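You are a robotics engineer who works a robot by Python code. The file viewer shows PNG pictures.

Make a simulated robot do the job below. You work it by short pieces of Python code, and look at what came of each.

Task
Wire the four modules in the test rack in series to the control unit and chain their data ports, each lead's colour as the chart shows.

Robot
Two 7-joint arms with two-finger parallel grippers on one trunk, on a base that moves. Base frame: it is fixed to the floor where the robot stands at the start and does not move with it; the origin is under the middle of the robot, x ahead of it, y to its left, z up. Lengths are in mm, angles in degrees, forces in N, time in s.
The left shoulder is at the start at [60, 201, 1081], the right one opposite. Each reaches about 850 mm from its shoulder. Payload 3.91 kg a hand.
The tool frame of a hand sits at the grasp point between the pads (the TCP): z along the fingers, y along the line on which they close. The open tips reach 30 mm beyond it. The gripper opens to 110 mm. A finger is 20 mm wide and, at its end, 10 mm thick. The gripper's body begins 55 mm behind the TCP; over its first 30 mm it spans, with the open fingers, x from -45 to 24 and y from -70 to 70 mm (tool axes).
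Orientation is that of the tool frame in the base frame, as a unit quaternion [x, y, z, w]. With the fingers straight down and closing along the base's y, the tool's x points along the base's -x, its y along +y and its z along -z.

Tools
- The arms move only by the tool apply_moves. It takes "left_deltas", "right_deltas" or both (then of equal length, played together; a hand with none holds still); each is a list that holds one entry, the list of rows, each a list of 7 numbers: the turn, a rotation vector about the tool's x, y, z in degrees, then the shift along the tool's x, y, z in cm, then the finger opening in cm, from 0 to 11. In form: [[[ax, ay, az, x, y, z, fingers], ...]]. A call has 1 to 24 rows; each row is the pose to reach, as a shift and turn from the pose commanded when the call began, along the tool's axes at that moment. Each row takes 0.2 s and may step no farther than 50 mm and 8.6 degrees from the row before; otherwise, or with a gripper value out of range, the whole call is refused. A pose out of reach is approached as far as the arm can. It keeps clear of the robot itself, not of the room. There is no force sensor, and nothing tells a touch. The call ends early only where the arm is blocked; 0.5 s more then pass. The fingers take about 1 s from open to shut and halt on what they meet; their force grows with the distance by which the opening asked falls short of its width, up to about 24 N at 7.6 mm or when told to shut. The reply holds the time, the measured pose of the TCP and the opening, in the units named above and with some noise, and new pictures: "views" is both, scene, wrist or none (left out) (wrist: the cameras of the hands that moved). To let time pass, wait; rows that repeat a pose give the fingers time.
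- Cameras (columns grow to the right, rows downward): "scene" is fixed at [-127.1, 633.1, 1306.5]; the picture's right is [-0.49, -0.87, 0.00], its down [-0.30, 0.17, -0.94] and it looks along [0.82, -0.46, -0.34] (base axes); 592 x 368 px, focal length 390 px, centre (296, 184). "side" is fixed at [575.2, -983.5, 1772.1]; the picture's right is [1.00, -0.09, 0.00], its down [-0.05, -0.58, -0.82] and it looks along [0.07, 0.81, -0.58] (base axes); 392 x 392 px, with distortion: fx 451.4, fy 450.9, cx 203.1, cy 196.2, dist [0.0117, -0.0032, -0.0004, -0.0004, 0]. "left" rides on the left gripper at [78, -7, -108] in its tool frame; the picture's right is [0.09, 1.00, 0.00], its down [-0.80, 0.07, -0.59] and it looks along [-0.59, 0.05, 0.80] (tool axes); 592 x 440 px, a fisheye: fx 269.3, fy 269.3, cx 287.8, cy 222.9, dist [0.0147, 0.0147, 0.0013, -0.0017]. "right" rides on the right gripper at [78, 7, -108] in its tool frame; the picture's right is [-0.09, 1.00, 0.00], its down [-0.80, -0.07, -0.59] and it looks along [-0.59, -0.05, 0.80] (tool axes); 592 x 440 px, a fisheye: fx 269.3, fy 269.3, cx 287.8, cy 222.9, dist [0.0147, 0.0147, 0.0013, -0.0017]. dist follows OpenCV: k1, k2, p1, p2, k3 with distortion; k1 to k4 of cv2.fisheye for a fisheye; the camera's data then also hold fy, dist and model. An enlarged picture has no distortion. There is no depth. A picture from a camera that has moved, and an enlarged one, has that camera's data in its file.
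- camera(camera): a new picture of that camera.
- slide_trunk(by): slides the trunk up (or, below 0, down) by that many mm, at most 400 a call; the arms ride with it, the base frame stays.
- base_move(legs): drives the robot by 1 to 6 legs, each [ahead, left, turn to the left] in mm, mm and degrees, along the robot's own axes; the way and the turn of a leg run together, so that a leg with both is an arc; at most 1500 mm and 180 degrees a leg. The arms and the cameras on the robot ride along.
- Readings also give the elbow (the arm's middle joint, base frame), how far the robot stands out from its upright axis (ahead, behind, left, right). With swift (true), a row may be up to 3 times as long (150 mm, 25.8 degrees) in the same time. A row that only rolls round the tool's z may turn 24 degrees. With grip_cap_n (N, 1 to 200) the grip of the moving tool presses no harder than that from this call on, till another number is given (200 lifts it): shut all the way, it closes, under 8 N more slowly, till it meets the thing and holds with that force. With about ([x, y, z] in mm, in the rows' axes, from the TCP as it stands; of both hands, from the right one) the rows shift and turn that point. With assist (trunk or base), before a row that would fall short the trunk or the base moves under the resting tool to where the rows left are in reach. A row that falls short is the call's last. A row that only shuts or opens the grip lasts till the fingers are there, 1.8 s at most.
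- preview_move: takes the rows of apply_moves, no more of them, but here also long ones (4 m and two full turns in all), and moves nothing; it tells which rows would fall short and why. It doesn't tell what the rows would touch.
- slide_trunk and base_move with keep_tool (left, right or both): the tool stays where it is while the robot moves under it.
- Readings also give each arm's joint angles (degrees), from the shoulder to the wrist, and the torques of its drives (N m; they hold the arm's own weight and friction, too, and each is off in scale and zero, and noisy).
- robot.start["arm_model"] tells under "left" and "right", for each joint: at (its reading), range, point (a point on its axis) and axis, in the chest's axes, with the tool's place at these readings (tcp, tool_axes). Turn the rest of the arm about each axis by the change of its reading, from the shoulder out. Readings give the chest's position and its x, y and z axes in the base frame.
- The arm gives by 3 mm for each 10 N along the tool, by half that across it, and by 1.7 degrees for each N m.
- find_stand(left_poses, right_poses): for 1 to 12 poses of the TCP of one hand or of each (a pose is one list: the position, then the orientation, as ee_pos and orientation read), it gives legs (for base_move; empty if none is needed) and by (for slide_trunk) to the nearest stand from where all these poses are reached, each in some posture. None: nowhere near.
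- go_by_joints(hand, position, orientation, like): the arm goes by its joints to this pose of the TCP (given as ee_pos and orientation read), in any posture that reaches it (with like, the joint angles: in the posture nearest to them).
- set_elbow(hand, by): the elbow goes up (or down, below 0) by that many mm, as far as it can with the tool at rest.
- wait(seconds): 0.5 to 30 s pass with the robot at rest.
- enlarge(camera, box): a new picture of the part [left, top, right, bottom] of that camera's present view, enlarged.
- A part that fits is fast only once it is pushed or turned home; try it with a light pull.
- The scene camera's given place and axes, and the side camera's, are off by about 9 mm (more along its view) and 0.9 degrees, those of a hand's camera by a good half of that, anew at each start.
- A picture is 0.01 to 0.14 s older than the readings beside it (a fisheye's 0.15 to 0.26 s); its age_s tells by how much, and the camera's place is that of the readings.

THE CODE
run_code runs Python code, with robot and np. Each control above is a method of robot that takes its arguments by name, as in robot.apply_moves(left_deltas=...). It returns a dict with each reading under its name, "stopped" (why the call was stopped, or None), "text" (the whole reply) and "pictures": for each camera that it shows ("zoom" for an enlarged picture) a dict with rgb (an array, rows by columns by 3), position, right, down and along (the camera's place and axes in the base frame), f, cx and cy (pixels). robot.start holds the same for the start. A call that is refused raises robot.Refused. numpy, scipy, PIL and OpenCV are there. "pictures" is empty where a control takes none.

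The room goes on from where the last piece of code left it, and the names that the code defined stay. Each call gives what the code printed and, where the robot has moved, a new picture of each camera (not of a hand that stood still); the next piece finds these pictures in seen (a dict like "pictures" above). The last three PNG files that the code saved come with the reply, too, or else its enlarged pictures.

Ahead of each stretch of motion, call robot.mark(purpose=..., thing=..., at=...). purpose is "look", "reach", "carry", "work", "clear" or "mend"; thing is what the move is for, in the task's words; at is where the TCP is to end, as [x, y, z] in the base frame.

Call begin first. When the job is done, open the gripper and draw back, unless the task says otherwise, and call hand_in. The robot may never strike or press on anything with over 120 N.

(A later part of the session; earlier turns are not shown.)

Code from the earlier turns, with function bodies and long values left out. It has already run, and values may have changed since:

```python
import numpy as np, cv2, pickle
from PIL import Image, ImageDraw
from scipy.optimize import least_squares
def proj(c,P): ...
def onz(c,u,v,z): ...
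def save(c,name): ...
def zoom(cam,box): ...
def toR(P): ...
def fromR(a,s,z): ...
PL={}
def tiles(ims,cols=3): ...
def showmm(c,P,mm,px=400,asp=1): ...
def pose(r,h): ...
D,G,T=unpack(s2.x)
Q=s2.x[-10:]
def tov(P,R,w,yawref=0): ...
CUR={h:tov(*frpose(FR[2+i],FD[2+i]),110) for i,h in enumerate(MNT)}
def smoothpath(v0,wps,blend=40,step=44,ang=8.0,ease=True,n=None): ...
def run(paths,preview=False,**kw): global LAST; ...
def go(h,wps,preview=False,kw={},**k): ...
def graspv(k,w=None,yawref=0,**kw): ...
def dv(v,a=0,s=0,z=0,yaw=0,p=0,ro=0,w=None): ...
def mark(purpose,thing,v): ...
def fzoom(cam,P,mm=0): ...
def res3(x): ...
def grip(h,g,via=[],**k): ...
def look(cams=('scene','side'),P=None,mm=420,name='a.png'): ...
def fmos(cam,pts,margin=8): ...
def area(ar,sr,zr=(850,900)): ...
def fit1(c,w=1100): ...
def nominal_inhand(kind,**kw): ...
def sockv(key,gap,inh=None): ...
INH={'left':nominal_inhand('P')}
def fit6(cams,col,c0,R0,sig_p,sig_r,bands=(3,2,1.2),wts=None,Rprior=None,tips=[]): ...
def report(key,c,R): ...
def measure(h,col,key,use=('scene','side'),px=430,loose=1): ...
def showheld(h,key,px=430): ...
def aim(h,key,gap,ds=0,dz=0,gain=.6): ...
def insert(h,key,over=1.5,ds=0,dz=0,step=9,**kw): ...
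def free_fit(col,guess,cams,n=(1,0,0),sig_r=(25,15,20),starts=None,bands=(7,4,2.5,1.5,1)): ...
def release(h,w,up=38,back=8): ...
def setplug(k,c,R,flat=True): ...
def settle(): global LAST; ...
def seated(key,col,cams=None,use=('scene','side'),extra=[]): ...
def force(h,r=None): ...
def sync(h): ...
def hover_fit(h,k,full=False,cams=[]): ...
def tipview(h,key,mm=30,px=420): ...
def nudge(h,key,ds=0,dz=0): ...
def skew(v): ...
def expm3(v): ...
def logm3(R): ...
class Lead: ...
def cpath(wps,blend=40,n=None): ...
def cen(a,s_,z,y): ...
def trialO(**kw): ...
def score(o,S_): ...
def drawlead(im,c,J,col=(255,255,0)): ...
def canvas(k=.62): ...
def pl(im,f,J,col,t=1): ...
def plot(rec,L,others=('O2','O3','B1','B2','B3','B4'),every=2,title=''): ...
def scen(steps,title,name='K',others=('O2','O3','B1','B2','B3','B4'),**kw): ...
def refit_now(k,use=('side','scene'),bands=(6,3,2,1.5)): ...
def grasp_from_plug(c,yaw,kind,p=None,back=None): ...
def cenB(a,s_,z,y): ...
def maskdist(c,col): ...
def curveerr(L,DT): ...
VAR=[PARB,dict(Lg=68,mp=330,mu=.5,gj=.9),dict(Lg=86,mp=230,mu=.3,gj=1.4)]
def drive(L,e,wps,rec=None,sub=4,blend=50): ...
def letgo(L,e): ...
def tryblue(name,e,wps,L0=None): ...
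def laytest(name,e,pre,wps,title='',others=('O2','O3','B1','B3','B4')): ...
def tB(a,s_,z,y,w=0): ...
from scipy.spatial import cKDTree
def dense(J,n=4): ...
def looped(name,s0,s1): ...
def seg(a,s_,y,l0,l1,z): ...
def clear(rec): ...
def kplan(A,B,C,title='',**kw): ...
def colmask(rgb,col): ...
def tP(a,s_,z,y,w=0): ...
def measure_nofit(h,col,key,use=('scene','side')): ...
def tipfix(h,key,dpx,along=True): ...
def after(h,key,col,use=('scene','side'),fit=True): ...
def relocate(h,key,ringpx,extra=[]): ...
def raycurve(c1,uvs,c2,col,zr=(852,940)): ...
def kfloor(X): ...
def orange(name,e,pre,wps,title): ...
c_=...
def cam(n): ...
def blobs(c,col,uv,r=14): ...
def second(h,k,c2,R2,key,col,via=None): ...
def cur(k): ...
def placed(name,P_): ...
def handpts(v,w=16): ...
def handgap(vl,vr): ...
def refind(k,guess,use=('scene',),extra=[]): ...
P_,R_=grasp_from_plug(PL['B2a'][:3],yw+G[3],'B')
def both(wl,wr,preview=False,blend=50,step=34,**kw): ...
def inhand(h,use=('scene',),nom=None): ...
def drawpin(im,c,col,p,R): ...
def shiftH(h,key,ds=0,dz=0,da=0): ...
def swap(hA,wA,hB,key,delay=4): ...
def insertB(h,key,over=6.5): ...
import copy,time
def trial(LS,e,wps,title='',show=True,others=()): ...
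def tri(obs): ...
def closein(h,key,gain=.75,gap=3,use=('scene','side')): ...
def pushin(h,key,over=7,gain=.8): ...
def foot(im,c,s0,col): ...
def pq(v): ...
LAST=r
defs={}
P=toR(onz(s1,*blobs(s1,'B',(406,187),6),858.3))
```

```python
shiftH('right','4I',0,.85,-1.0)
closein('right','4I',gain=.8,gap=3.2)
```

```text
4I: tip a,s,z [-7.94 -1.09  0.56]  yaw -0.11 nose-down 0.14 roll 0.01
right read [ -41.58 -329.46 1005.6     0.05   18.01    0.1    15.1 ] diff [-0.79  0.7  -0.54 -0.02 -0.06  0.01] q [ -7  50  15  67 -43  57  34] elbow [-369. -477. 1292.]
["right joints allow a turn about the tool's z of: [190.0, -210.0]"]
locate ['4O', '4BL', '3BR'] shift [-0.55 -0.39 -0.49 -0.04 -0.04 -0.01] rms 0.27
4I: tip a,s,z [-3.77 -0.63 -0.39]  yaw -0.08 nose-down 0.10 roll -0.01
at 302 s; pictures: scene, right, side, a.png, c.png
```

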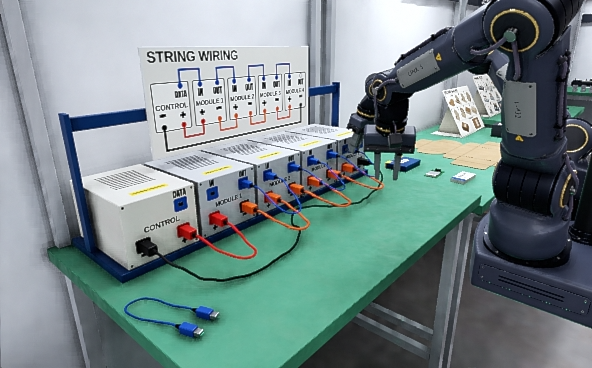

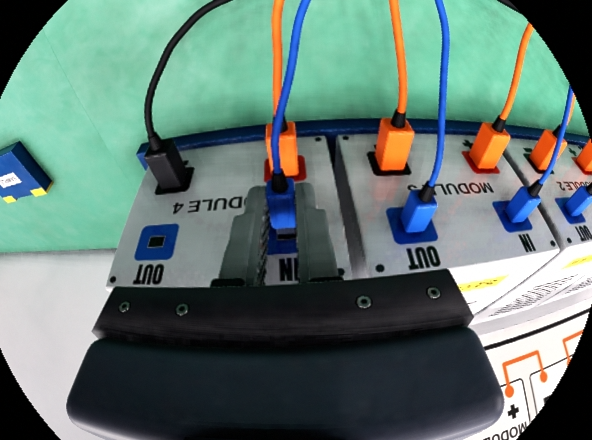

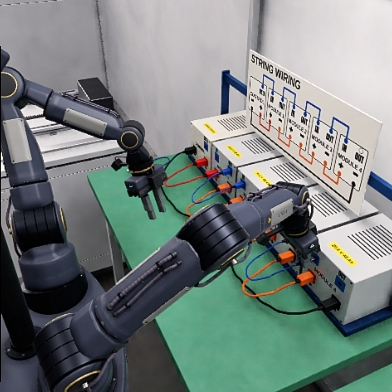

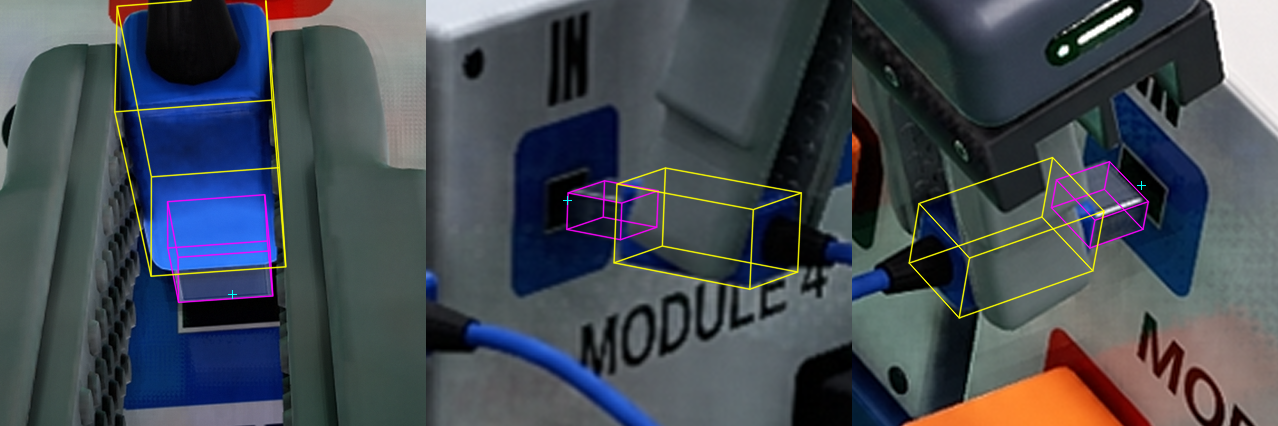

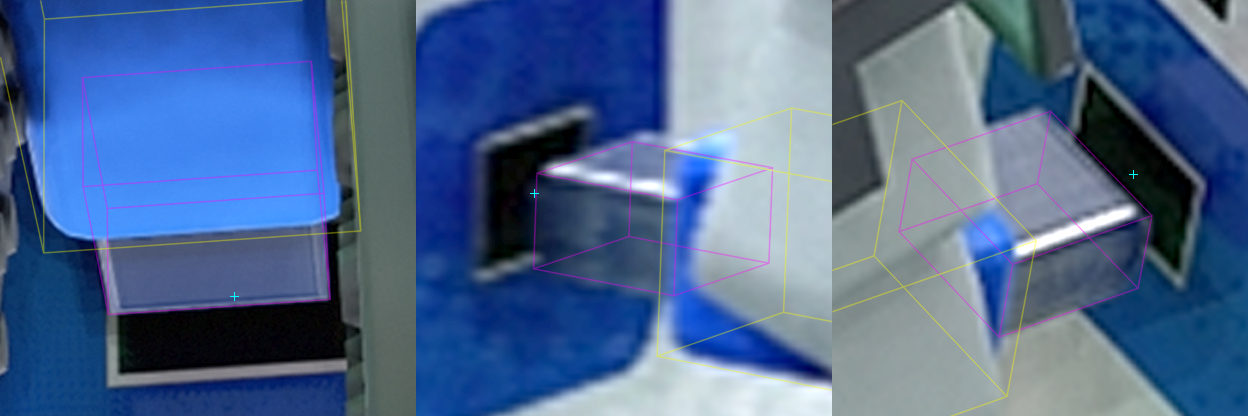

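```python
pushin('right','4I',over=7.3,gain=.85)
```

```text
right read [ -26.   -328.72 1005.8     0.     17.04   -0.07   15.1 ] diff [-7.7   1.32 -0.15 -0.08 -1.04 -0.15] q [ -7  54  16  60 -42  61  31] elbow [-356. -472. 1280.]
["right joints allow a turn about the tool's z of: [180.0, -210.0]"]
[-7.32, -25.16, 3.02, -11.98, -1.58, -2.39, -0.02]
locate ['4TL', '3TR', '4O', '4TR', '4BL', '3BR'] shift [-6.42  0.06  0.53 -0.07 -0.96 -0.1 ] rms 0.67
4I: tip a,s,z [12.45 -0.12 -0.15]  yaw -0.10 nose-down 1.00 roll -0.10
at 304 s; pictures: scene, right, side, b.png
```

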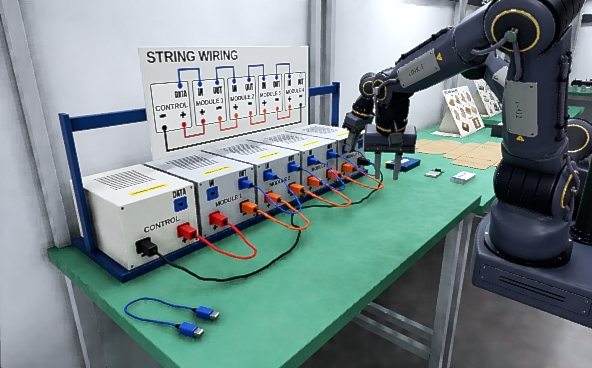

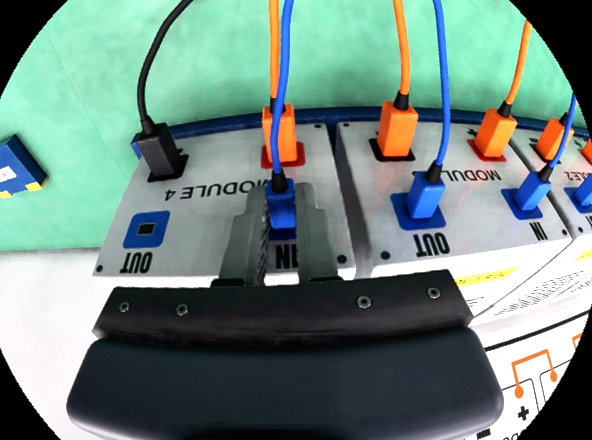

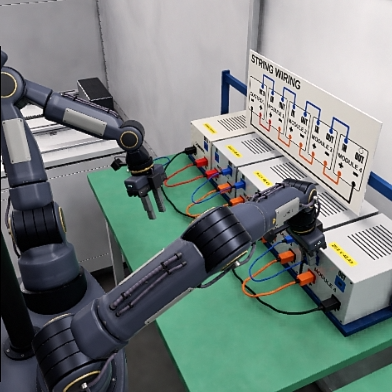

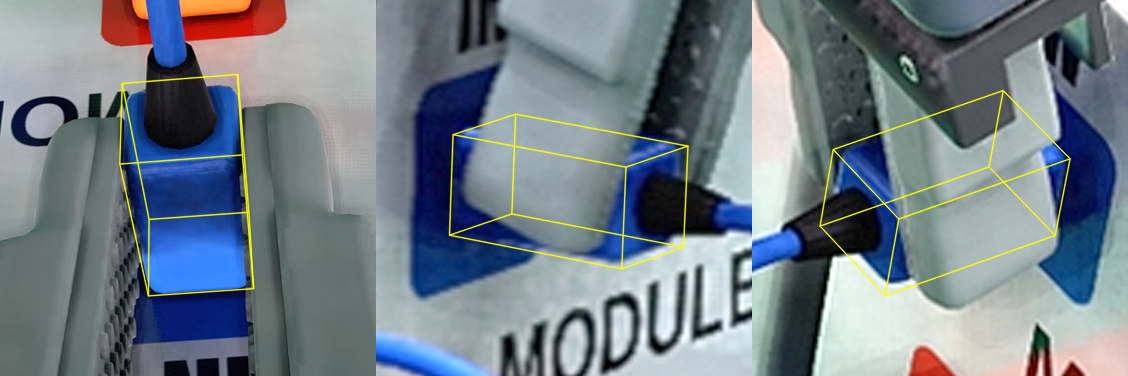

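```python
refit_now('B1a',use=('scene',));refit_now('B1b',use=('scene',))
L1=[placed('B1',P_) for P_ in VAR];ims=[]
for L in L1:print(L.state(0).round(),L.state(1).round())
S_=175
up_=[[-250,425,900,-160],[-290,350,1075,-122],[-280,230,1205,-50],[-228,S_,1200,8]]
dn_=[[-236,S_+20,1050,8],[-258,S_+55,925,3],[-268,S_+168,890,-20]]
for i,L0 in enumerate(L1):
    L=copy.deepcopy(L0);rec=[];drive(L,1,up_,rec=rec);print([tuple(J[0].round().astype(int).tolist()) for J in rec[::2]])
    drive(L,1,dn_,rec=rec);print('->',L.state(0).round());ims.append(plot(rec,L,(),every=1,title=str(i)))
Image.fromarray(tiles(ims,2)).save('a.png')
```

```text
B1a [-237.79  485.19  858.3 ] -161.4 moved [0.01 0.01] 0.11 [180]
B1b [-222.27  439.69  858.3 ] -161.6 moved [-0.02 -0.04] 0.1 [171]
[-238.  485.  858. -161.   -0.   -0.] [-222.  440.  858. -161.   -0.   -0.]
[-238.  485.  858. -161.   -0.   -0.] [-222.  440.  858. -161.   -0.   -0.]
[-238.  485.  858. -161.   -1.   -0.] [-222.  440.  858. -161.   -1.   -0.]
[(-239, 485, 858), (-243, 508, 858), (-249, 509, 860), (-257, 511, 866), (-266, 483, 872), (-287, 419, 876), (-309, 335, 885), (-322, 288, 912), (-328, 259, 919), (-320, 228, 918), (-310, 196, 917), (-295, 163, 916)]
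-> [-304.  177.  858.  -54.   -0.    0.]
[(-238, 485, 858), (-243, 488, 858), (-244, 497, 858), (-253, 494, 863), (-258, 496, 870), (-273, 433, 874), (-298, 346, 881), (-315, 286, 904), (-317, 256, 911), (-311, 228, 910), (-301, 199, 908), (-287, 169, 907)]
-> [-299.  185.  858.  -50.   -0.   -0.]
[(-242, 486, 858), (-254, 505, 860), (-261, 508, 863), (-270, 507, 869), (-282, 471, 874), (-308, 391, 878), (-321, 331, 898), (-335, 293, 924), (-338, 258, 931), (-332, 224, 930), (-320, 189, 928), (-303, 154, 927)]
-> [-310.  181.  858.  -56.   -0.    1.]
at 304 s; pictures: a.png
```

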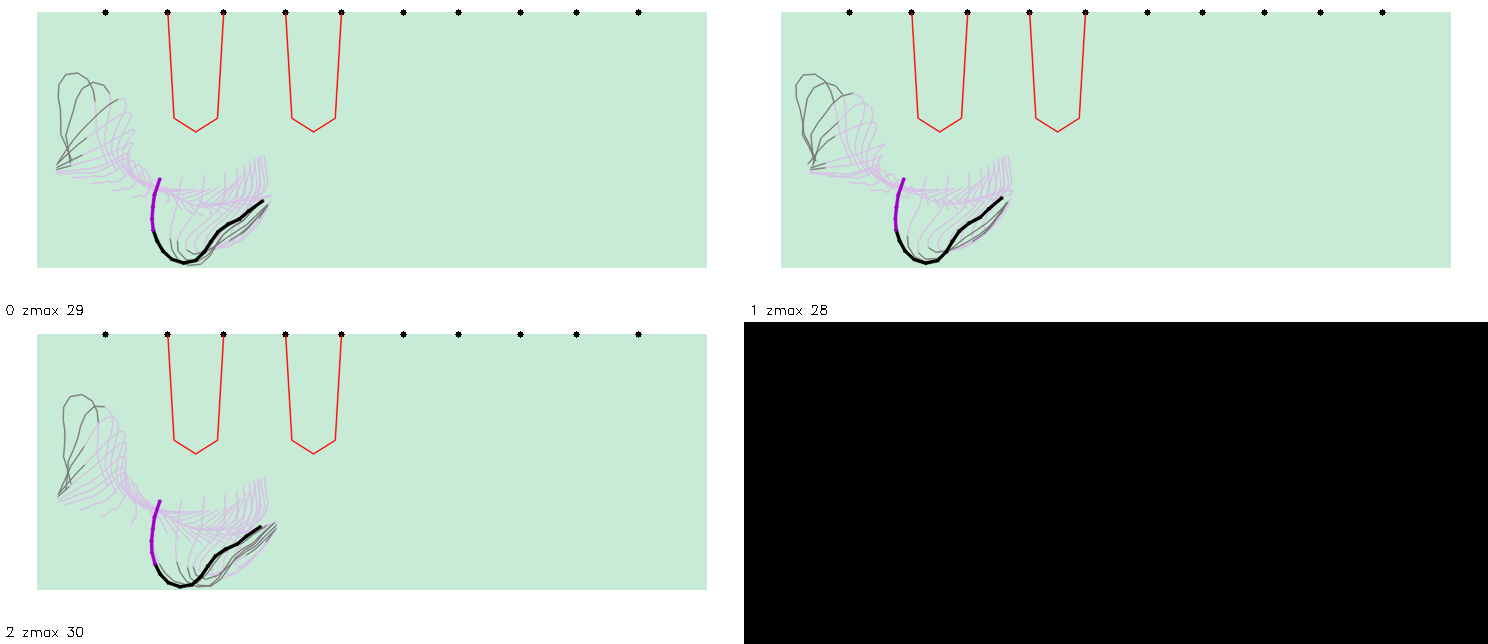

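```python
m=fit1(fmos('scene',area((-330,0),(250,560),(850,930))),1000);save(m,'b.png')
print(toR(np.array(LAST['chest position'])) if 'chest position' in LAST else LAST.keys())
```

```text
[-685.19 -231.85 1080.7 ]
at 304 s; pictures: b.png
```

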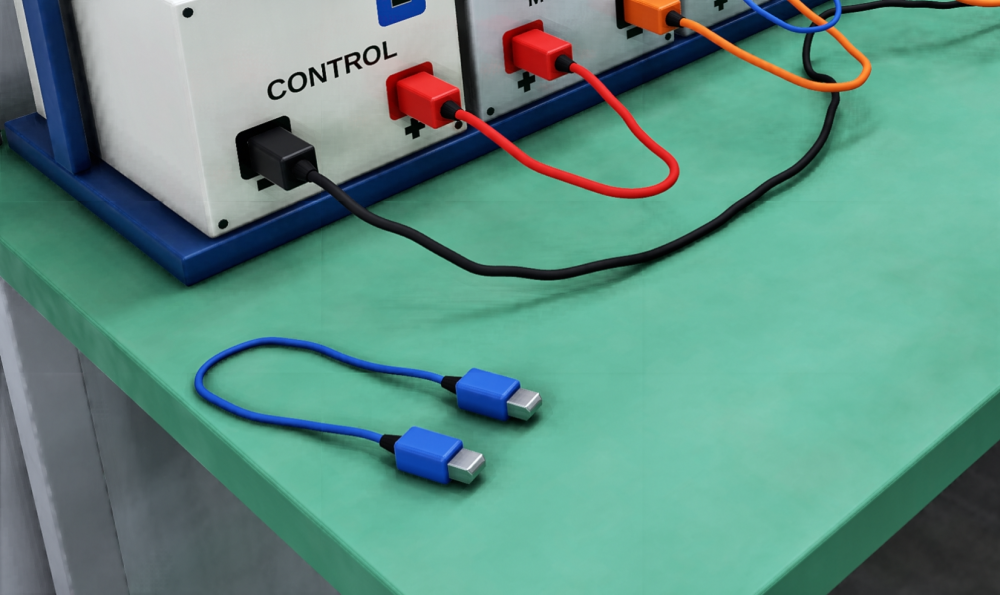

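```python
s1=cam('scene')
KB=np.array([toR(onz(m,u_,v_,z_)) for (u_,v_,z_) in[(400,230,900),(480,271,885),(560,274,868),(650,256,855),(760,190,854)]]) if isinstance(m,dict) else None
print(KB)
ims=[]
up_=[[-255,430,900,-160],[-305,412,1060,-138],[-305,345,1195,-88],[-275,235,1205,-32],[-228,S_,1200,8]]
KD=np.vstack([np.linspace(a,b,10) for a,b in zip(KB[:-1],KB[1:])]) if KB is not None else None
for i,L0 in enumerate(L1):
    L=copy.deepcopy(L0);rec=[];drive(L,1,up_,rec=rec);print([tuple(J[0].round().astype(int).tolist()) for J in rec[::2]])
    if KD is not None:print('clear of black',min(cKDTree(KD).query(J)[0].min() for J in rec))
    drive(L,1,dn_,rec=rec);print('->',L.state(0).round());ims.append(plot(rec,L,(),every=1,title=str(i)))
Image.fromarray(tiles(ims[:2],2)).save('a.png')
```

```text
[[-116.82  416.6   900.  ]
 [-163.66  399.08  885.  ]
 [-177.6   356.72  868.  ]
 [-186.78  297.89  855.  ]
 [-182.17  198.78  854.  ]]
[(-240, 485, 858), (-249, 507, 858), (-257, 508, 862), (-266, 508, 869), (-280, 497, 876), (-306, 420, 898), (-319, 390, 913), (-327, 353, 915), (-333, 311, 918), (-333, 267, 920), (-323, 226, 919), (-306, 185, 917)]
clear of black 9.492900324259564
-> [-304.  177.  858.  -54.   -0.    0.]
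[(-238, 485, 858), (-242, 487, 858), (-251, 493, 860), (-262, 489, 865), (-271, 495, 874), (-301, 415, 890), (-313, 383, 904), (-320, 347, 907), (-324, 308, 910), (-324, 266, 912), (-313, 228, 910), (-297, 189, 908)]
clear of black 16.099729127927468
-> [-299.  185.  858.  -50.   -0.   -0.]
[(-243, 486, 858), (-264, 506, 860), (-275, 509, 866), (-283, 509, 873), (-295, 484, 878), (-314, 428, 909), (-329, 397, 924), (-339, 357, 927), (-345, 312, 930), (-345, 265, 931), (-333, 220, 930), (-315, 177, 928)]
clear of black 22.20437222342854
-> [-310.  181.  858.  -56.   -0.    1.]
at 304 s; pictures: a.png
```

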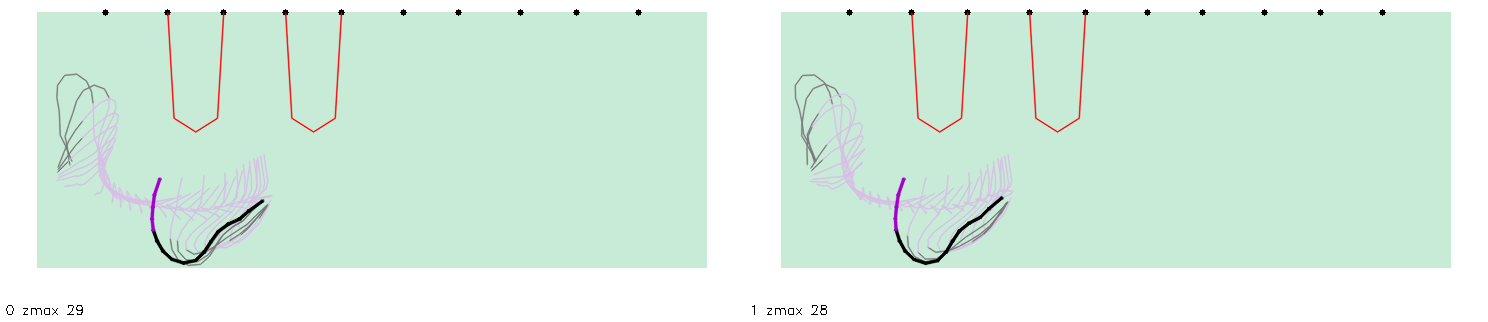

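```python
SH=407
up_=[[-270,434,903,-162],[-308,425,1060,-145],[-305,350,1195,-90],[-275,235,1205,-32],[-228,S_,1200,8]]
for i,L0 in enumerate(L1):
    L=copy.deepcopy(L0);rec=[];drive(L,1,up_,rec=rec);print('mate max s',max(J[0][1] for J in rec).round(),'min a',min(J[0][0] for J in rec).round(),'clear of black',min(cKDTree(KD).query(J)[0].min() for J in rec).round())
p,R,c0=sync('left');CUR['left']=tov(p,R,32,CUR['left'][3])
g=graspv('B1b',yawref=-160);print(g)
eL=dv(g,s=-SH,z=150,a=-10,yaw=8);eR=np.array([-270,-380,1050,-20,18,0,32.])
vfin=dv(tB(*dn_[-1]),ro=-14)
TL=[eL]+[dv(w,s=-SH) for w in [g]+[tB(*w) for w in up_+dn_[:-1]]+[vfin]]
run({'left':np.array(TL),'right':np.array([eR]*len(TL))},preview=True)
print([handgap(w,eR) for w in TL])
vL=sockv('0D',-20,nominal_inhand('B'));vR=sockv('1I',-20,nominal_inhand('B'))
run({'left':np.array([dv(w,s=-SH) for w in(vfin,vfin,vL,tB(-200,500,1080,-30))]),'right':np.array([dv(w,s=-SH) for w in(tB(-300,180,960,-35),tB(-300,180,858,-38),tB(-125,162,1020,0),vR)])},preview=True);
```

```text
mate max s 515.0 min a -334.0 clear of black 9.0
mate max s 501.0 min a -325.0 clear of black 11.0
mate max s 512.0 min a -346.0 clear of black 27.0
sync [-2.12  0.62 -1.92  0.01  0.2  -0.17]
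[-212.47  442.95  883.92 -161.57   18.      0.     32.  ]
10 rows: every row is in reach
[298, 321, 292, 273, 236, 83, 24, 24, 72, 226]
4 rows: every row is in reach
at 304 s; pictures: scene, side
```

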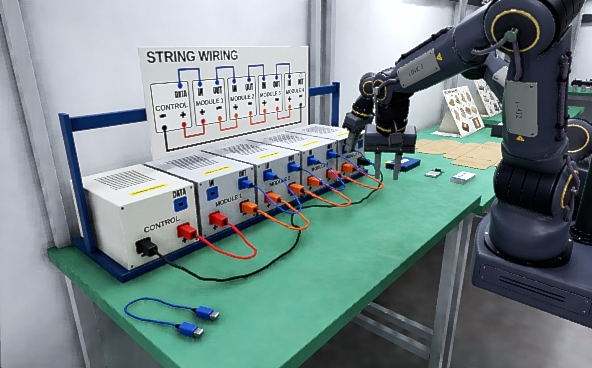

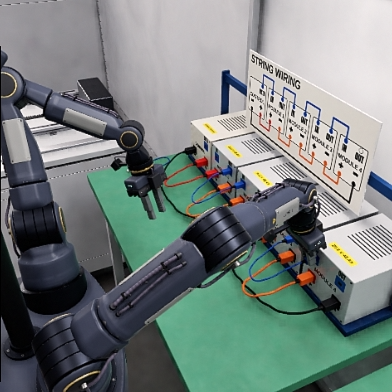

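```python
up_[:2]=[[-262,430,902,-161],[-306,415,1060,-140]]
eR=np.array([-270,-430,1050,-20,18,0,32.])
pre,o,u=release('right',30,up=32,back=10)
pR=np.vstack([pre,smoothpath(o,[u,eR],blend=25)]);pL=smoothpath(CUR['left'],[eL])
print(len(pR),len(pL))
mark('clear','blue lead',eR)
r=run({'right':pR,'left':pL},views='none')
mark('reach','blue lead',g)
r=robot.base_move(legs=[[0,SH,0]]);LAST=r;print(r['stopped'],[l for l in r['text'].split('\n') if l.startswith(('robot x','chest pos','stands'))])
settle()
for h in('left','right'):
    CUR[h]=tov(*pose(LAST,h),CUR[h][6],CUR[h][3]);p,R,c0=sync(h);CUR[h]=tov(p,R,CUR[h][6],CUR[h][3]);print(h,CUR[h])
x=hover_fit('left','B1b')
```

```text
10 14
right read [-270.54 -429.6  1050.4   -20.03   17.83   -0.1    32.2 ] diff [-0.54  0.4   0.4  -0.03 -0.17 -0.1 ] q [ -6  10  11 118 -42  51  59] elbow [-570. -540. 1397.]
left read [-221.14   37.05 1033.5  -153.6    18.09    0.15   30.9 ] diff [ 1.33  1.1  -0.42 -0.03  0.09  0.15] q [  46   51   74   82  -51  102 -122] elbow [-438.  215. 1217.]
["left joints allow a turn about the tool's z of: [50.0, -330.0]", "right joints allow a turn about the tool's z of: [110.0, -240.0]"]
None ['robot x, y, heading: [118.3, 85.9, 19.6]', 'stands out: [585.0, 287.0, 529.0, 379.0]', 'chest position: [122.9, 89.5, 1081.0]']
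sync [ 0.3   0.19  0.22 -0.01 -0.03 -0.05]
left [-220.78  442.53 1034.82 -153.38   18.02   -0.05   32.  ]
sync [ 0.3  -0.32  0.44  0.03 -0.02  0.02]
right [-268.99  -24.01 1049.84  -19.89   17.81   -0.09   32.  ]
sync [ 0.1   0.06  0.07 -0.   -0.01 -0.01]
B1b shift [-0.8   1.42  0.  ] 0.53 0.07014596083794243 [152]
at 311 s; pictures: scene, right, left, side, a.png
```

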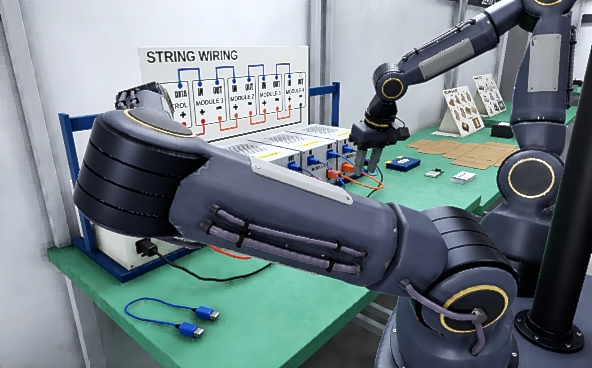

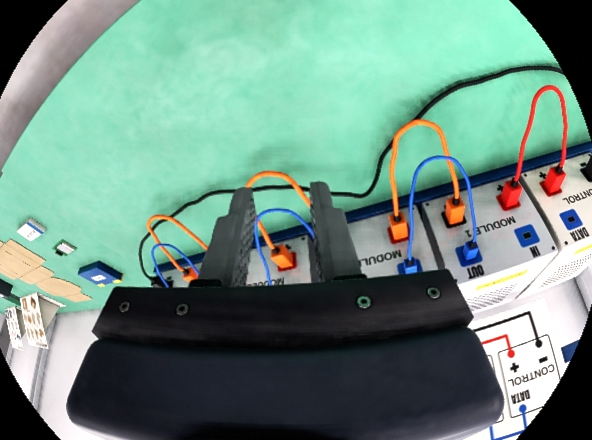

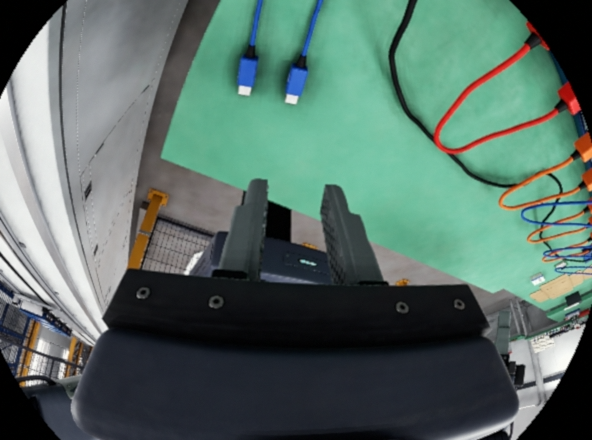

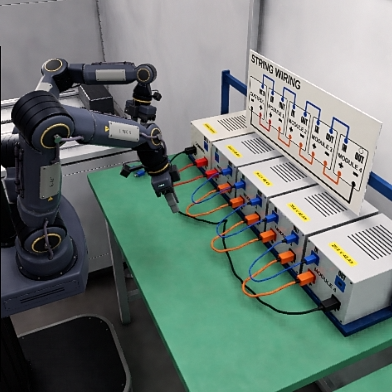

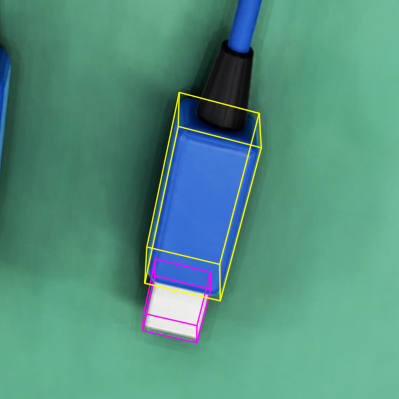

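```python
sdc=cam('side')
def ons(c,u_,v_,s_):
    f=lambda q:proj(c,fromR(q[0],s_,q[1])[None])[0]-np.array([u_,v_]);q=least_squares(f,[-400,900]).x;return np.round([q[0],s_,q[1]])
for nm,(u_,v_) in dict(topedge=(340/3,470/3),topedge2=(160/3,510/3),floor=(330/3,805/3),box_top_near=(280/3,290/3),box_bottom_near=(280/3,342/3)).items():
    print(nm,[ons(sdc,u_,v_,s_).tolist() for s_ in(755,900,1100)])
print('floor line',toR(onz(sdc,330/3,805/3,0)))
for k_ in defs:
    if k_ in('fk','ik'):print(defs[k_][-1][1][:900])
ims=seated('3O','B')+seated('4I','B');Image.fromarray(tiles(ims,4)).save('b.png')
Image.fromarray(zoom('side',[0,40,160,200])['rgb']).resize((784,784)).save('a.png')
```

```text
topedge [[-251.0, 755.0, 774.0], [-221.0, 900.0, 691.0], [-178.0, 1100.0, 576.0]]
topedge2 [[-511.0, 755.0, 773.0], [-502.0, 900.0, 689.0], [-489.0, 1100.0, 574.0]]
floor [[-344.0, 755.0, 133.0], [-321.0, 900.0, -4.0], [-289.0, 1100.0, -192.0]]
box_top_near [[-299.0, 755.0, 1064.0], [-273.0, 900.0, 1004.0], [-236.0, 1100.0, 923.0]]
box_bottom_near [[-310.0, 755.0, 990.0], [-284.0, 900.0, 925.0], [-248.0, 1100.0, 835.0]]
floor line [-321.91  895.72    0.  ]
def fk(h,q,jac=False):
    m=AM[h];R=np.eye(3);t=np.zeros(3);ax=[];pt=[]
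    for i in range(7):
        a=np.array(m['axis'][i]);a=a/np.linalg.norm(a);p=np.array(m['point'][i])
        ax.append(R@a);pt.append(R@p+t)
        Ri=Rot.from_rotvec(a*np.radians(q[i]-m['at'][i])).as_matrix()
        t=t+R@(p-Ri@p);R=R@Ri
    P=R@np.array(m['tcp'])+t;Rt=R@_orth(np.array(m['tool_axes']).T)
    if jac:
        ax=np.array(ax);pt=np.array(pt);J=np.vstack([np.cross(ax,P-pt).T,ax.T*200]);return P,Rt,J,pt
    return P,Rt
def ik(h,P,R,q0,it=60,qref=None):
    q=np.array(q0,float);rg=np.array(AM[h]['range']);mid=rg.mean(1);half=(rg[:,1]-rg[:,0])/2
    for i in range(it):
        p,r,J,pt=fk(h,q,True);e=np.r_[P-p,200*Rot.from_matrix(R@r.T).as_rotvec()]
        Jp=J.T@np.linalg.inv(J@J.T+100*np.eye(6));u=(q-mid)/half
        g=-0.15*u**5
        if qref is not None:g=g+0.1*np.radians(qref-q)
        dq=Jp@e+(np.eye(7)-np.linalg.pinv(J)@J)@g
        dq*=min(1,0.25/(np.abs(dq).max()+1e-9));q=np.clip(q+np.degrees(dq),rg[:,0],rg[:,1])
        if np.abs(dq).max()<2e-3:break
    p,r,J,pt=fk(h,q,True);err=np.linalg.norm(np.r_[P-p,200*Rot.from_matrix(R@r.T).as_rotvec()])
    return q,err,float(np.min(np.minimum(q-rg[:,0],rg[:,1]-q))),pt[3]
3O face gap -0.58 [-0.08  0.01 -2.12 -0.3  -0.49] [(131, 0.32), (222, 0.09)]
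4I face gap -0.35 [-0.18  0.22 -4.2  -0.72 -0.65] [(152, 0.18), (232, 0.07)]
at 311 s; pictures: b.png, a.png
```

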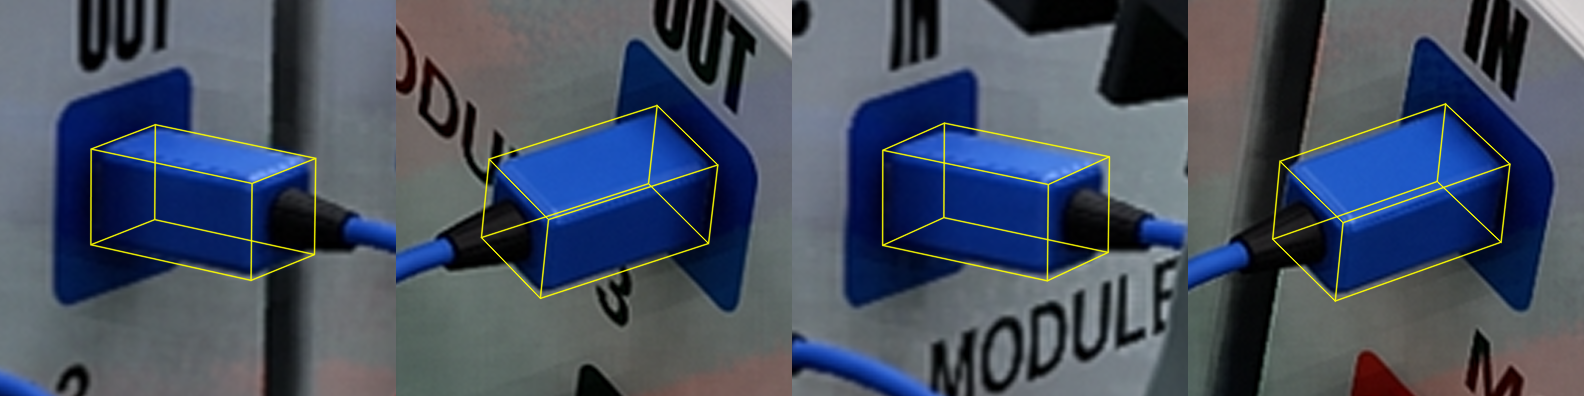

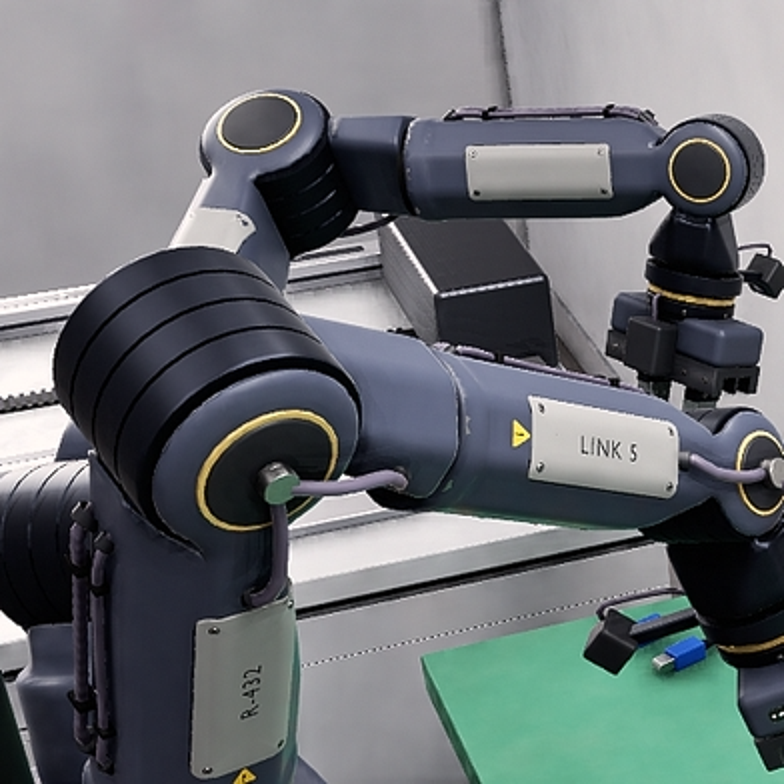

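```python
PL['B1b']=x;g=graspv('B1b',yawref=-160);print(g)
mark('reach','blue lead',g)
r=run({'left':grip('left',g,via=[dv(g,z=45)],step=30,blend=30)},views='none');assert 12<r['left_width']<18
mark('carry','blue lead',vfin)
r=go('left',[tB(*w) for w in up_],blend=50,step=30,kw=dict(views='none'));settle()
look(P=fromR(-290,170,1020),mm=480)
```

```text
[-213.3   444.47  883.92 -161.05   18.      0.     32.  ]
left read [-212.09  443.97  884.3  -160.89   18.26   -0.12   15.  ] diff [ 1.21 -0.5   0.38  0.16  0.26 -0.12] q [  47   66   65   86  -66   91 -129] elbow [-409.  634. 1139.]
["left joints allow a turn about the tool's z of: [40.0, -360.0]"]
left read [-237.47  172.92 1225.      7.91   17.97    0.29   15.  ] diff [ 0.43 -0.69 -0.6  -0.09 -0.03  0.29] q [-13  32  50  76 -50  94  67] elbow [-448.  434. 1363.]
["left joints allow a turn about the tool's z of: [250.0, -110.0]"]
at 322 s; pictures: scene, left, side, a.png
```

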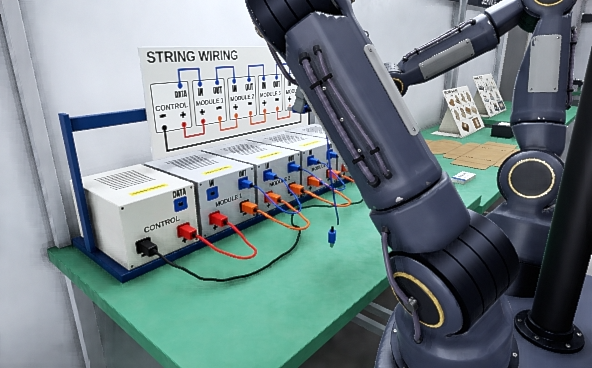

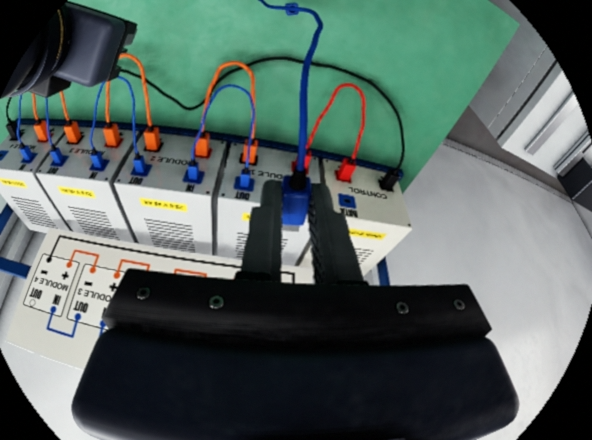

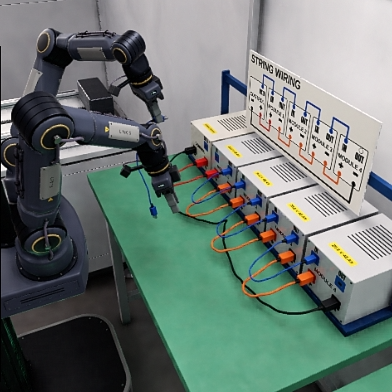

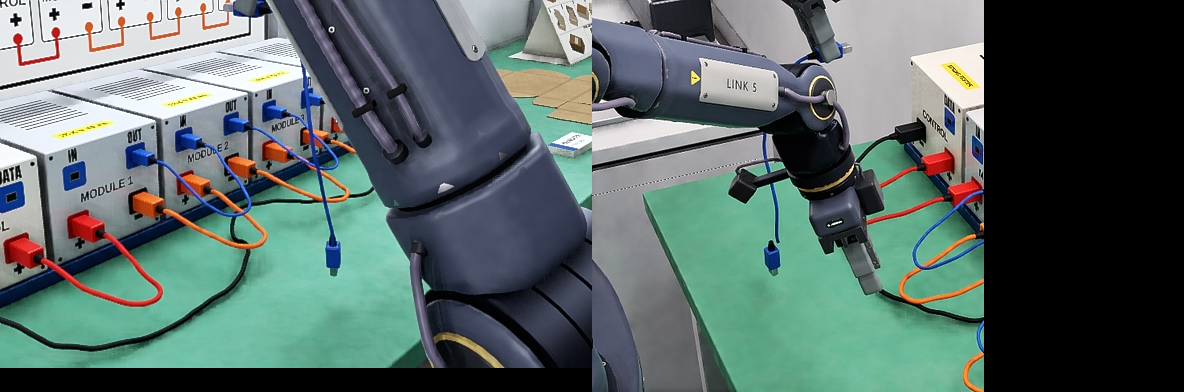

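```python
c1,c2=cam('scene'),cam('side')
Q,e_=tri([(c1,blobs(c1,'B',(332,237),7)),(c2,blobs(c2,'B',(153,210),6))]);print(Q,e_)
P=fromR(*Q)
Image.fromarray(tiles([showmm(fzoom(n,P),P,100,500)['rgb'][:496,:496] for n in('scene','side')],2)).save('a.png')
L=copy.deepcopy(L1[2]);drive(L,1,up_);c_,R_=L.plug(0);print(c_.round(),'plug y axis (wide direction) in a,s:',R_[:,1].round(2))
L=copy.deepcopy(L1[0]);drive(L,1,up_);c_,R_=L.plug(0);print(c_.round(),'plug y axis (wide direction) in a,s:',R_[:,1].round(2))
```

```text
code93:4: RuntimeWarning: Mean of empty slice.
  m=(colmask(c['rgb'],col)>0).astype(np.uint8);m=cv2.erode(m,np.ones((4,4),np.uint8));x0,y0=uv[0]-r,uv[1]-r;yy,xx=np.nonzero(m[y0:y0+2*r,x0:x0+2*r]);return xx.mean()+x0-.5,yy.mean()+y0-.5
Traceback (most recent call last):
  File "code173", line 2, in <module>
    Q,e_=tri([(c1,blobs(c1,'B',(332,237),7)),(c2,blobs(c2,'B',(153,210),6))]);print(Q,e_)
         ~~~^^^^^^^^^^^^^^^^^^^^^^^^^^^^^^^^^^^^^^^^^^^^^^^^^^^^^^^^^^^^^^^^^
  File "code133", line 2, in tri
    f=lambda P:np.concatenate([proj(c,P[None])[0]-np.array(uv) for c,uv in obs]);s=least_squares(f,fromR(-280,0,900));return toR(s.x),s.fun
                                                                                   ~~~~~~~~~~~~~^^^^^^^^^^^^^^^^^^^^^
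ValueError: Residuals are not finite in the initial point.
at 327 s; pictures: none, as the robot has not moved
```

```python
P=fromR(-295,160,915)
zs=[showmm(fzoom(n,P),P,130,500) for n in('scene','side')]
Image.fromarray(tiles([z['rgb'][:496,:496] for z in zs],2)).save('a.png')
L=copy.deepcopy(L1[2]);drive(L,1,up_);c_,R_=L.plug(0);print(c_.round(),'plug y axis (wide direction) in a,s:',R_[:,1].round(2))
L=copy.deepcopy(L1[0]);drive(L,1,up_);c_,R_=L.plug(0);print(c_.round(),'plug y axis (wide direction) in a,s:',R_[:,1].round(2))
```

```text
[-300.  150.  927.] plug y axis (wide direction) in a,s: [ 0.37 -0.91  0.16]
[-293.  159.  916.] plug y axis (wide direction) in a,s: [ 0.23 -0.97  0.08]
at 329 s; pictures: a.png
```

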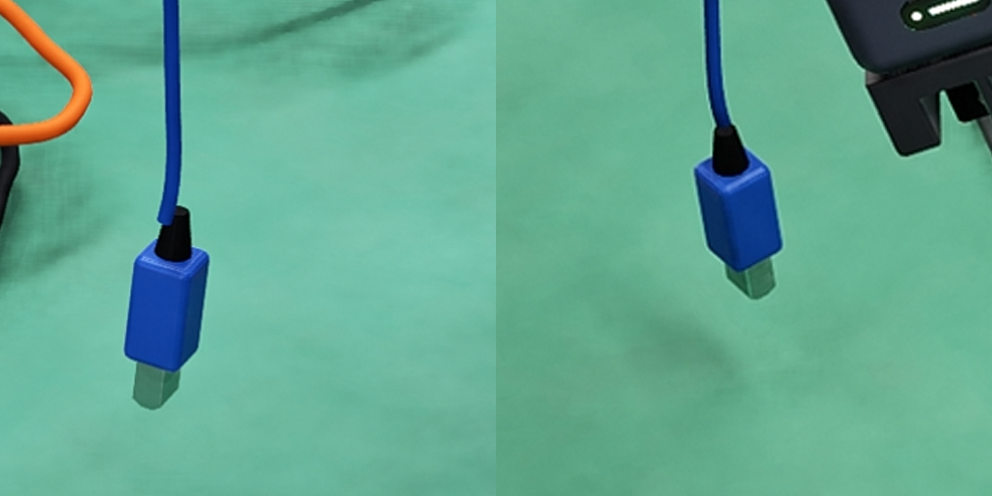

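```python
p,R,c0=sync('left');CUR['left']=tov(p,R,0)
vfin=dv(tB(-268,S_+170,890,-22),ro=-14)
mark('carry','blue lead',vfin)
r=go('left',[tB(*w) for w in dn_[:2]]+[vfin],blend=50,step=28,kw=dict(views='none'));settle()
look(P=fromR(-300,240,860),mm=330)
```

```text
sync [ 0.42 -0.73 -0.   -0.17  0.03  0.13]
left read [-277.56  349.2   915.    -21.68   18.08  -14.03   15.  ] diff [-0.29  0.45 -0.6   0.32  0.08 -0.03] q [ 48  36  51 124 -58  32  24] elbow [-486.  608. 1285.]
["left joints allow a turn about the tool's z of: [210.0, -260.0]"]
at 334 s; pictures: scene, left, side, a.png
```

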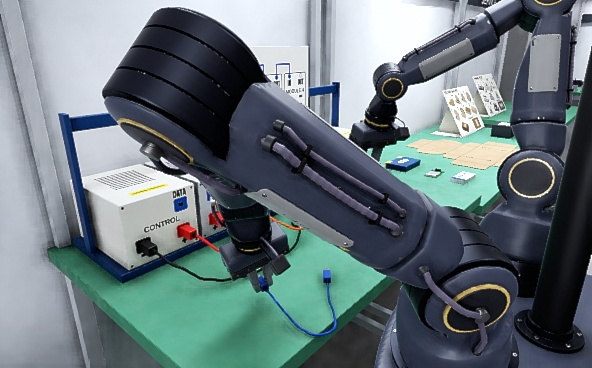

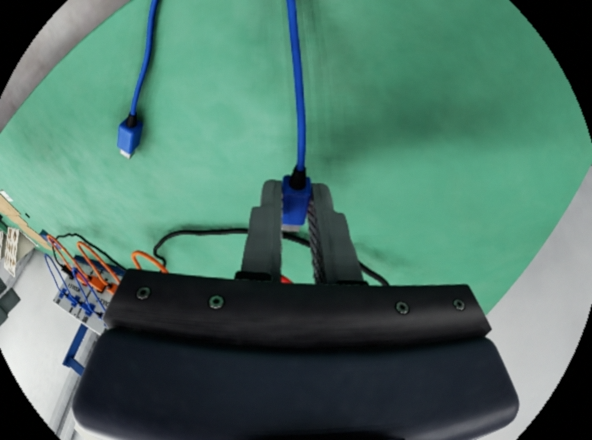

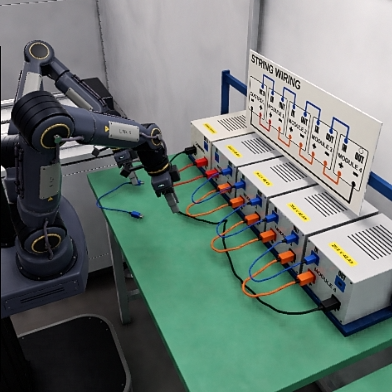

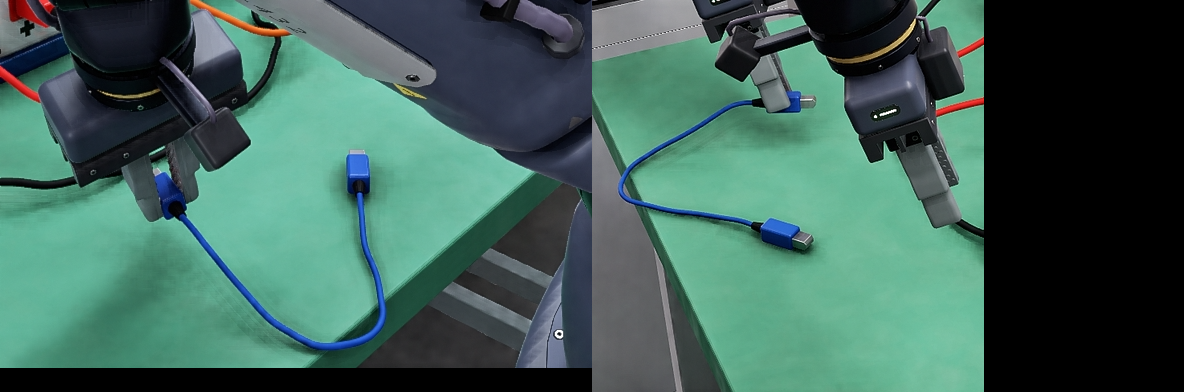

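```python
s1=cam('scene');P=toR(onz(s1,327,276,858.3));print(P)
p,R,c0=sync('left');CUR['left']=tov(p,R,0)
c2,R2=refind('B1a',[P[0],P[1],-50],use=('scene','side'));setplug('B1a',c2,R2);print(cur('B1a'))
for dy in(0,6,12):
    v=np.array(tB(*cur('B1a')[:3],cur('B1a')[3]+dy));print(dy,handgap(CUR['left'],v),handgap(dv(CUR['left'],ro=-6),v))
yw=cur('B1a')[3]+10;g=tov(*grasp_from_plug(PL['B1a'][:3],yw+G[3],'B'),36)
p,R,c0=sync('right');CUR['right']=tov(p,R,32)
pr_=smoothpath(CUR['right'],[dv(g,z=105,s=-45,a=5,yaw=5),dv(g,z=28)],blend=[50],step=36)
print([handgap(CUR['left'],a) for a in pr_])
run({'right':np.vstack([pr_,[g]])},preview=True);
```

```text
[-318.99  195.5   858.3 ]
sync [-0.24 -0.02 -0.39  0.23  0.05 -0.  ]
plug at [-320.64  197.83  858.98] yaw,nose-down,roll [-52.3   -1.83  -4.75] [(151, 0.13), (278, 0.18)]
[-320.64  197.83  858.3   -52.3 ]
0 21 27
6 25 30
12 28 34
sync [ 0.45 -0.8   0.85 -0.04  0.03  0.04]
[259, 226, 194, 161, 130, 99, 71, 49, 36, 30]
11 rows: every row is in reach
at 334 s; pictures: scene, side, a.png
```

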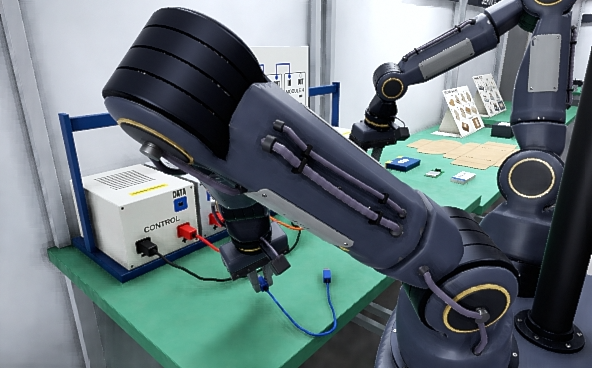

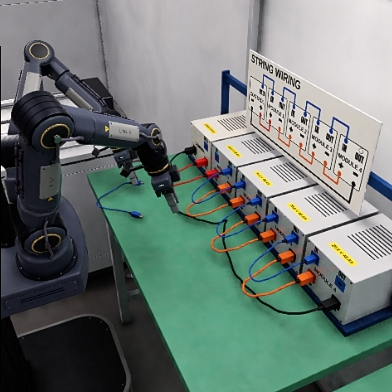

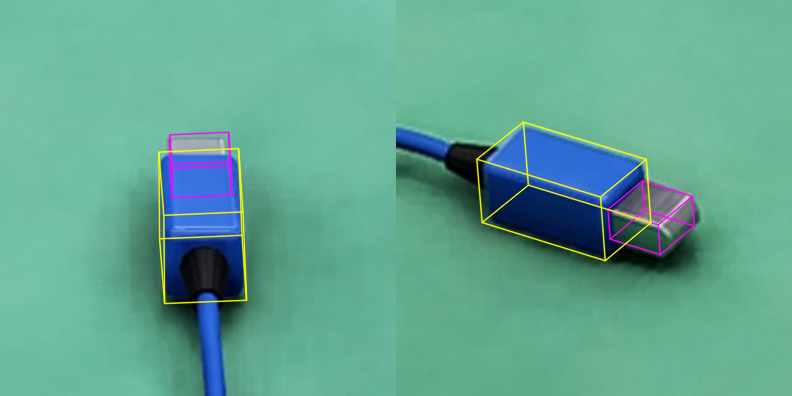

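```python
vl=dv(CUR['left'],a=8,ro=-5);pl_=smoothpath(CUR['left'],[vl],n=4);print(handgap(vl,g))
mark('reach','blue lead',g)
r=run({'left':pl_,'right':pr_},views='none');settle()
x=hover_fit('right','B1a');PL['B1a']=x;x=hover_fit('right','B1a')
```

```text
34
left read [-269.14  348.38  914.1   -21.72   18.28  -19.18   15.  ] diff [ 0.38 -0.34 -1.11  0.05  0.23 -0.18] q [ 52  40  55 121 -53  34  18] elbow [-490.  624. 1267.]
right read [-328.43  206.91  910.2   -42.12   18.1    -0.2    35.2 ] diff [-0.16  2.14 -1.72  0.18  0.1  -0.2 ] q [-39  50  10 110 -54  52 133] elbow [-425.   50. 1344.]
["left joints allow a turn about the tool's z of: [200.0, -260.0]", "right joints allow a turn about the tool's z of: [120.0, -320.0]"]
sync [ 0.1   1.05 -0.27  0.16  0.11 -0.16]
B1a shift [0.33 0.32 0.  ] 1.63 0.043465694272788194 [152]
sync [ 0.03  0.35 -0.09  0.04  0.03 -0.04]
B1a shift [-0.08  0.39  0.  ] -0.01 0.05667933695197778 [153]
at 338 s; pictures: scene, right, left, side, a.png
```

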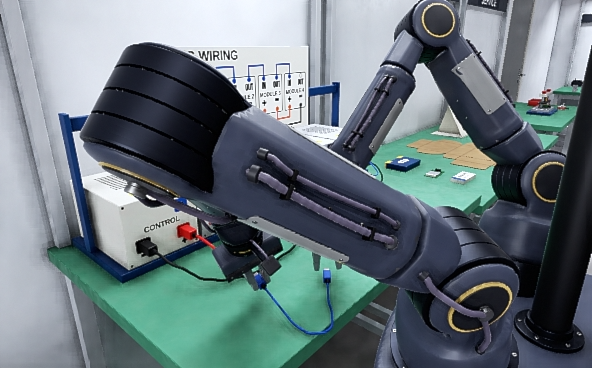

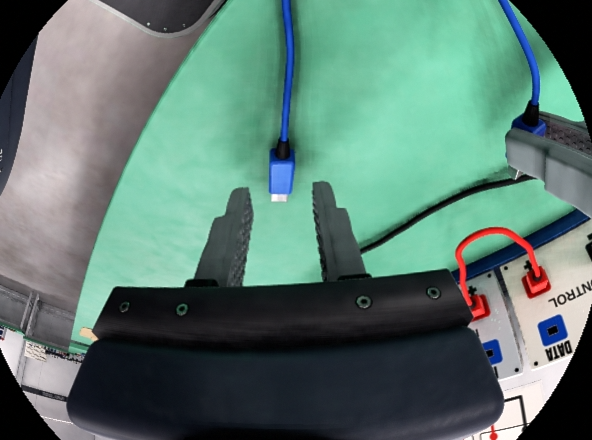

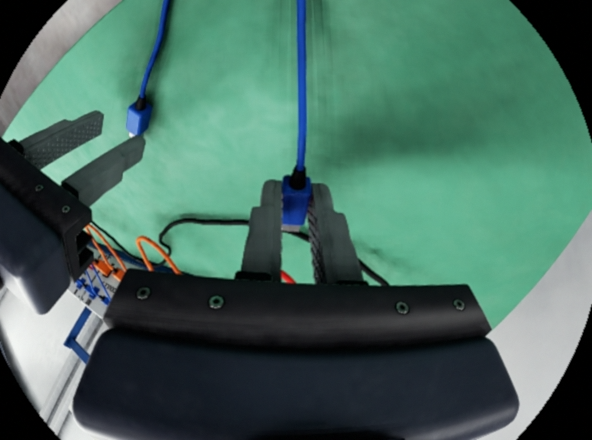

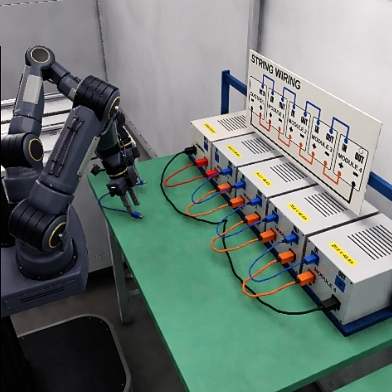

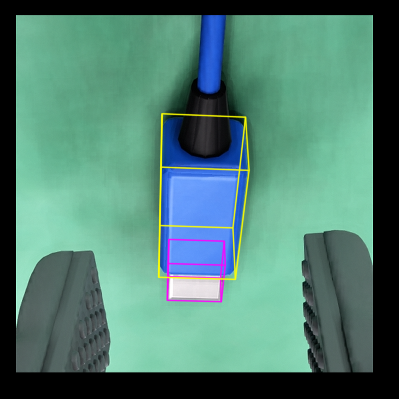

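```python
PL['B1a']=x;yw=cur('B1a')[3]+9;g=tov(*grasp_from_plug(x[:3],yw+G[3],'B'),36);print(handgap(CUR['left'],g))
r=run({'right':grip('right',g,via=[dv(g,z=18)],step=16,blend=8)},views='none');assert 12<r['right_width']<18
settle()
Image.fromarray(tiles([inhand('left'),inhand('right')],2)).save('b.png')
p,R,c0=sync('left');CUR['left']=tov(p,R,0)
v=sockv('0D',10,INH['left']);print(v);v[3:6]=[0,18,0]
wl=[dv(tB(-262,355,1005,-12),ro=-10),tB(-160,340,1047,0),dv(v,a=-20,z=10),v]
wr=[dv(g,z=120,a=15,s=-12,yaw=20,w=0),tB(-205,170,1058,-4),tB(-137,164,1032,0),tB(-125,164,1022,0)]
both(wl,wr,preview=True);
```

```text
34
right read [-328.14  205.96  884.    -41.62   17.94   -0.07   15.1 ] diff [-0.04  0.56  0.08  0.06 -0.06 -0.07] q [-40  53   8 111 -57  48 136] elbow [-413.   63. 1332.]
["right joints allow a turn about the tool's z of: [120.0, -320.0]"]
left in hand [ 1.33 -0.06 -0.68  0.13  0.44 -0.25] [(162, 0.22)]
right in hand [ 0.    0.04  0.37 -0.04 -1.09  0.04] [(153, 0.14)]
sync [ 0.32 -0.35 -0.81  0.01  0.16 -0.09]
[ -48.86  330.01 1006.99    0.25   18.44   -0.13    0.  ]
gaps [35, 37, 40, 45, 47, 46, 44, 45, 45, 45, 46, 46]
12 rows: every row is in reach
at 340 s; pictures: scene, right, side, b.png
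```

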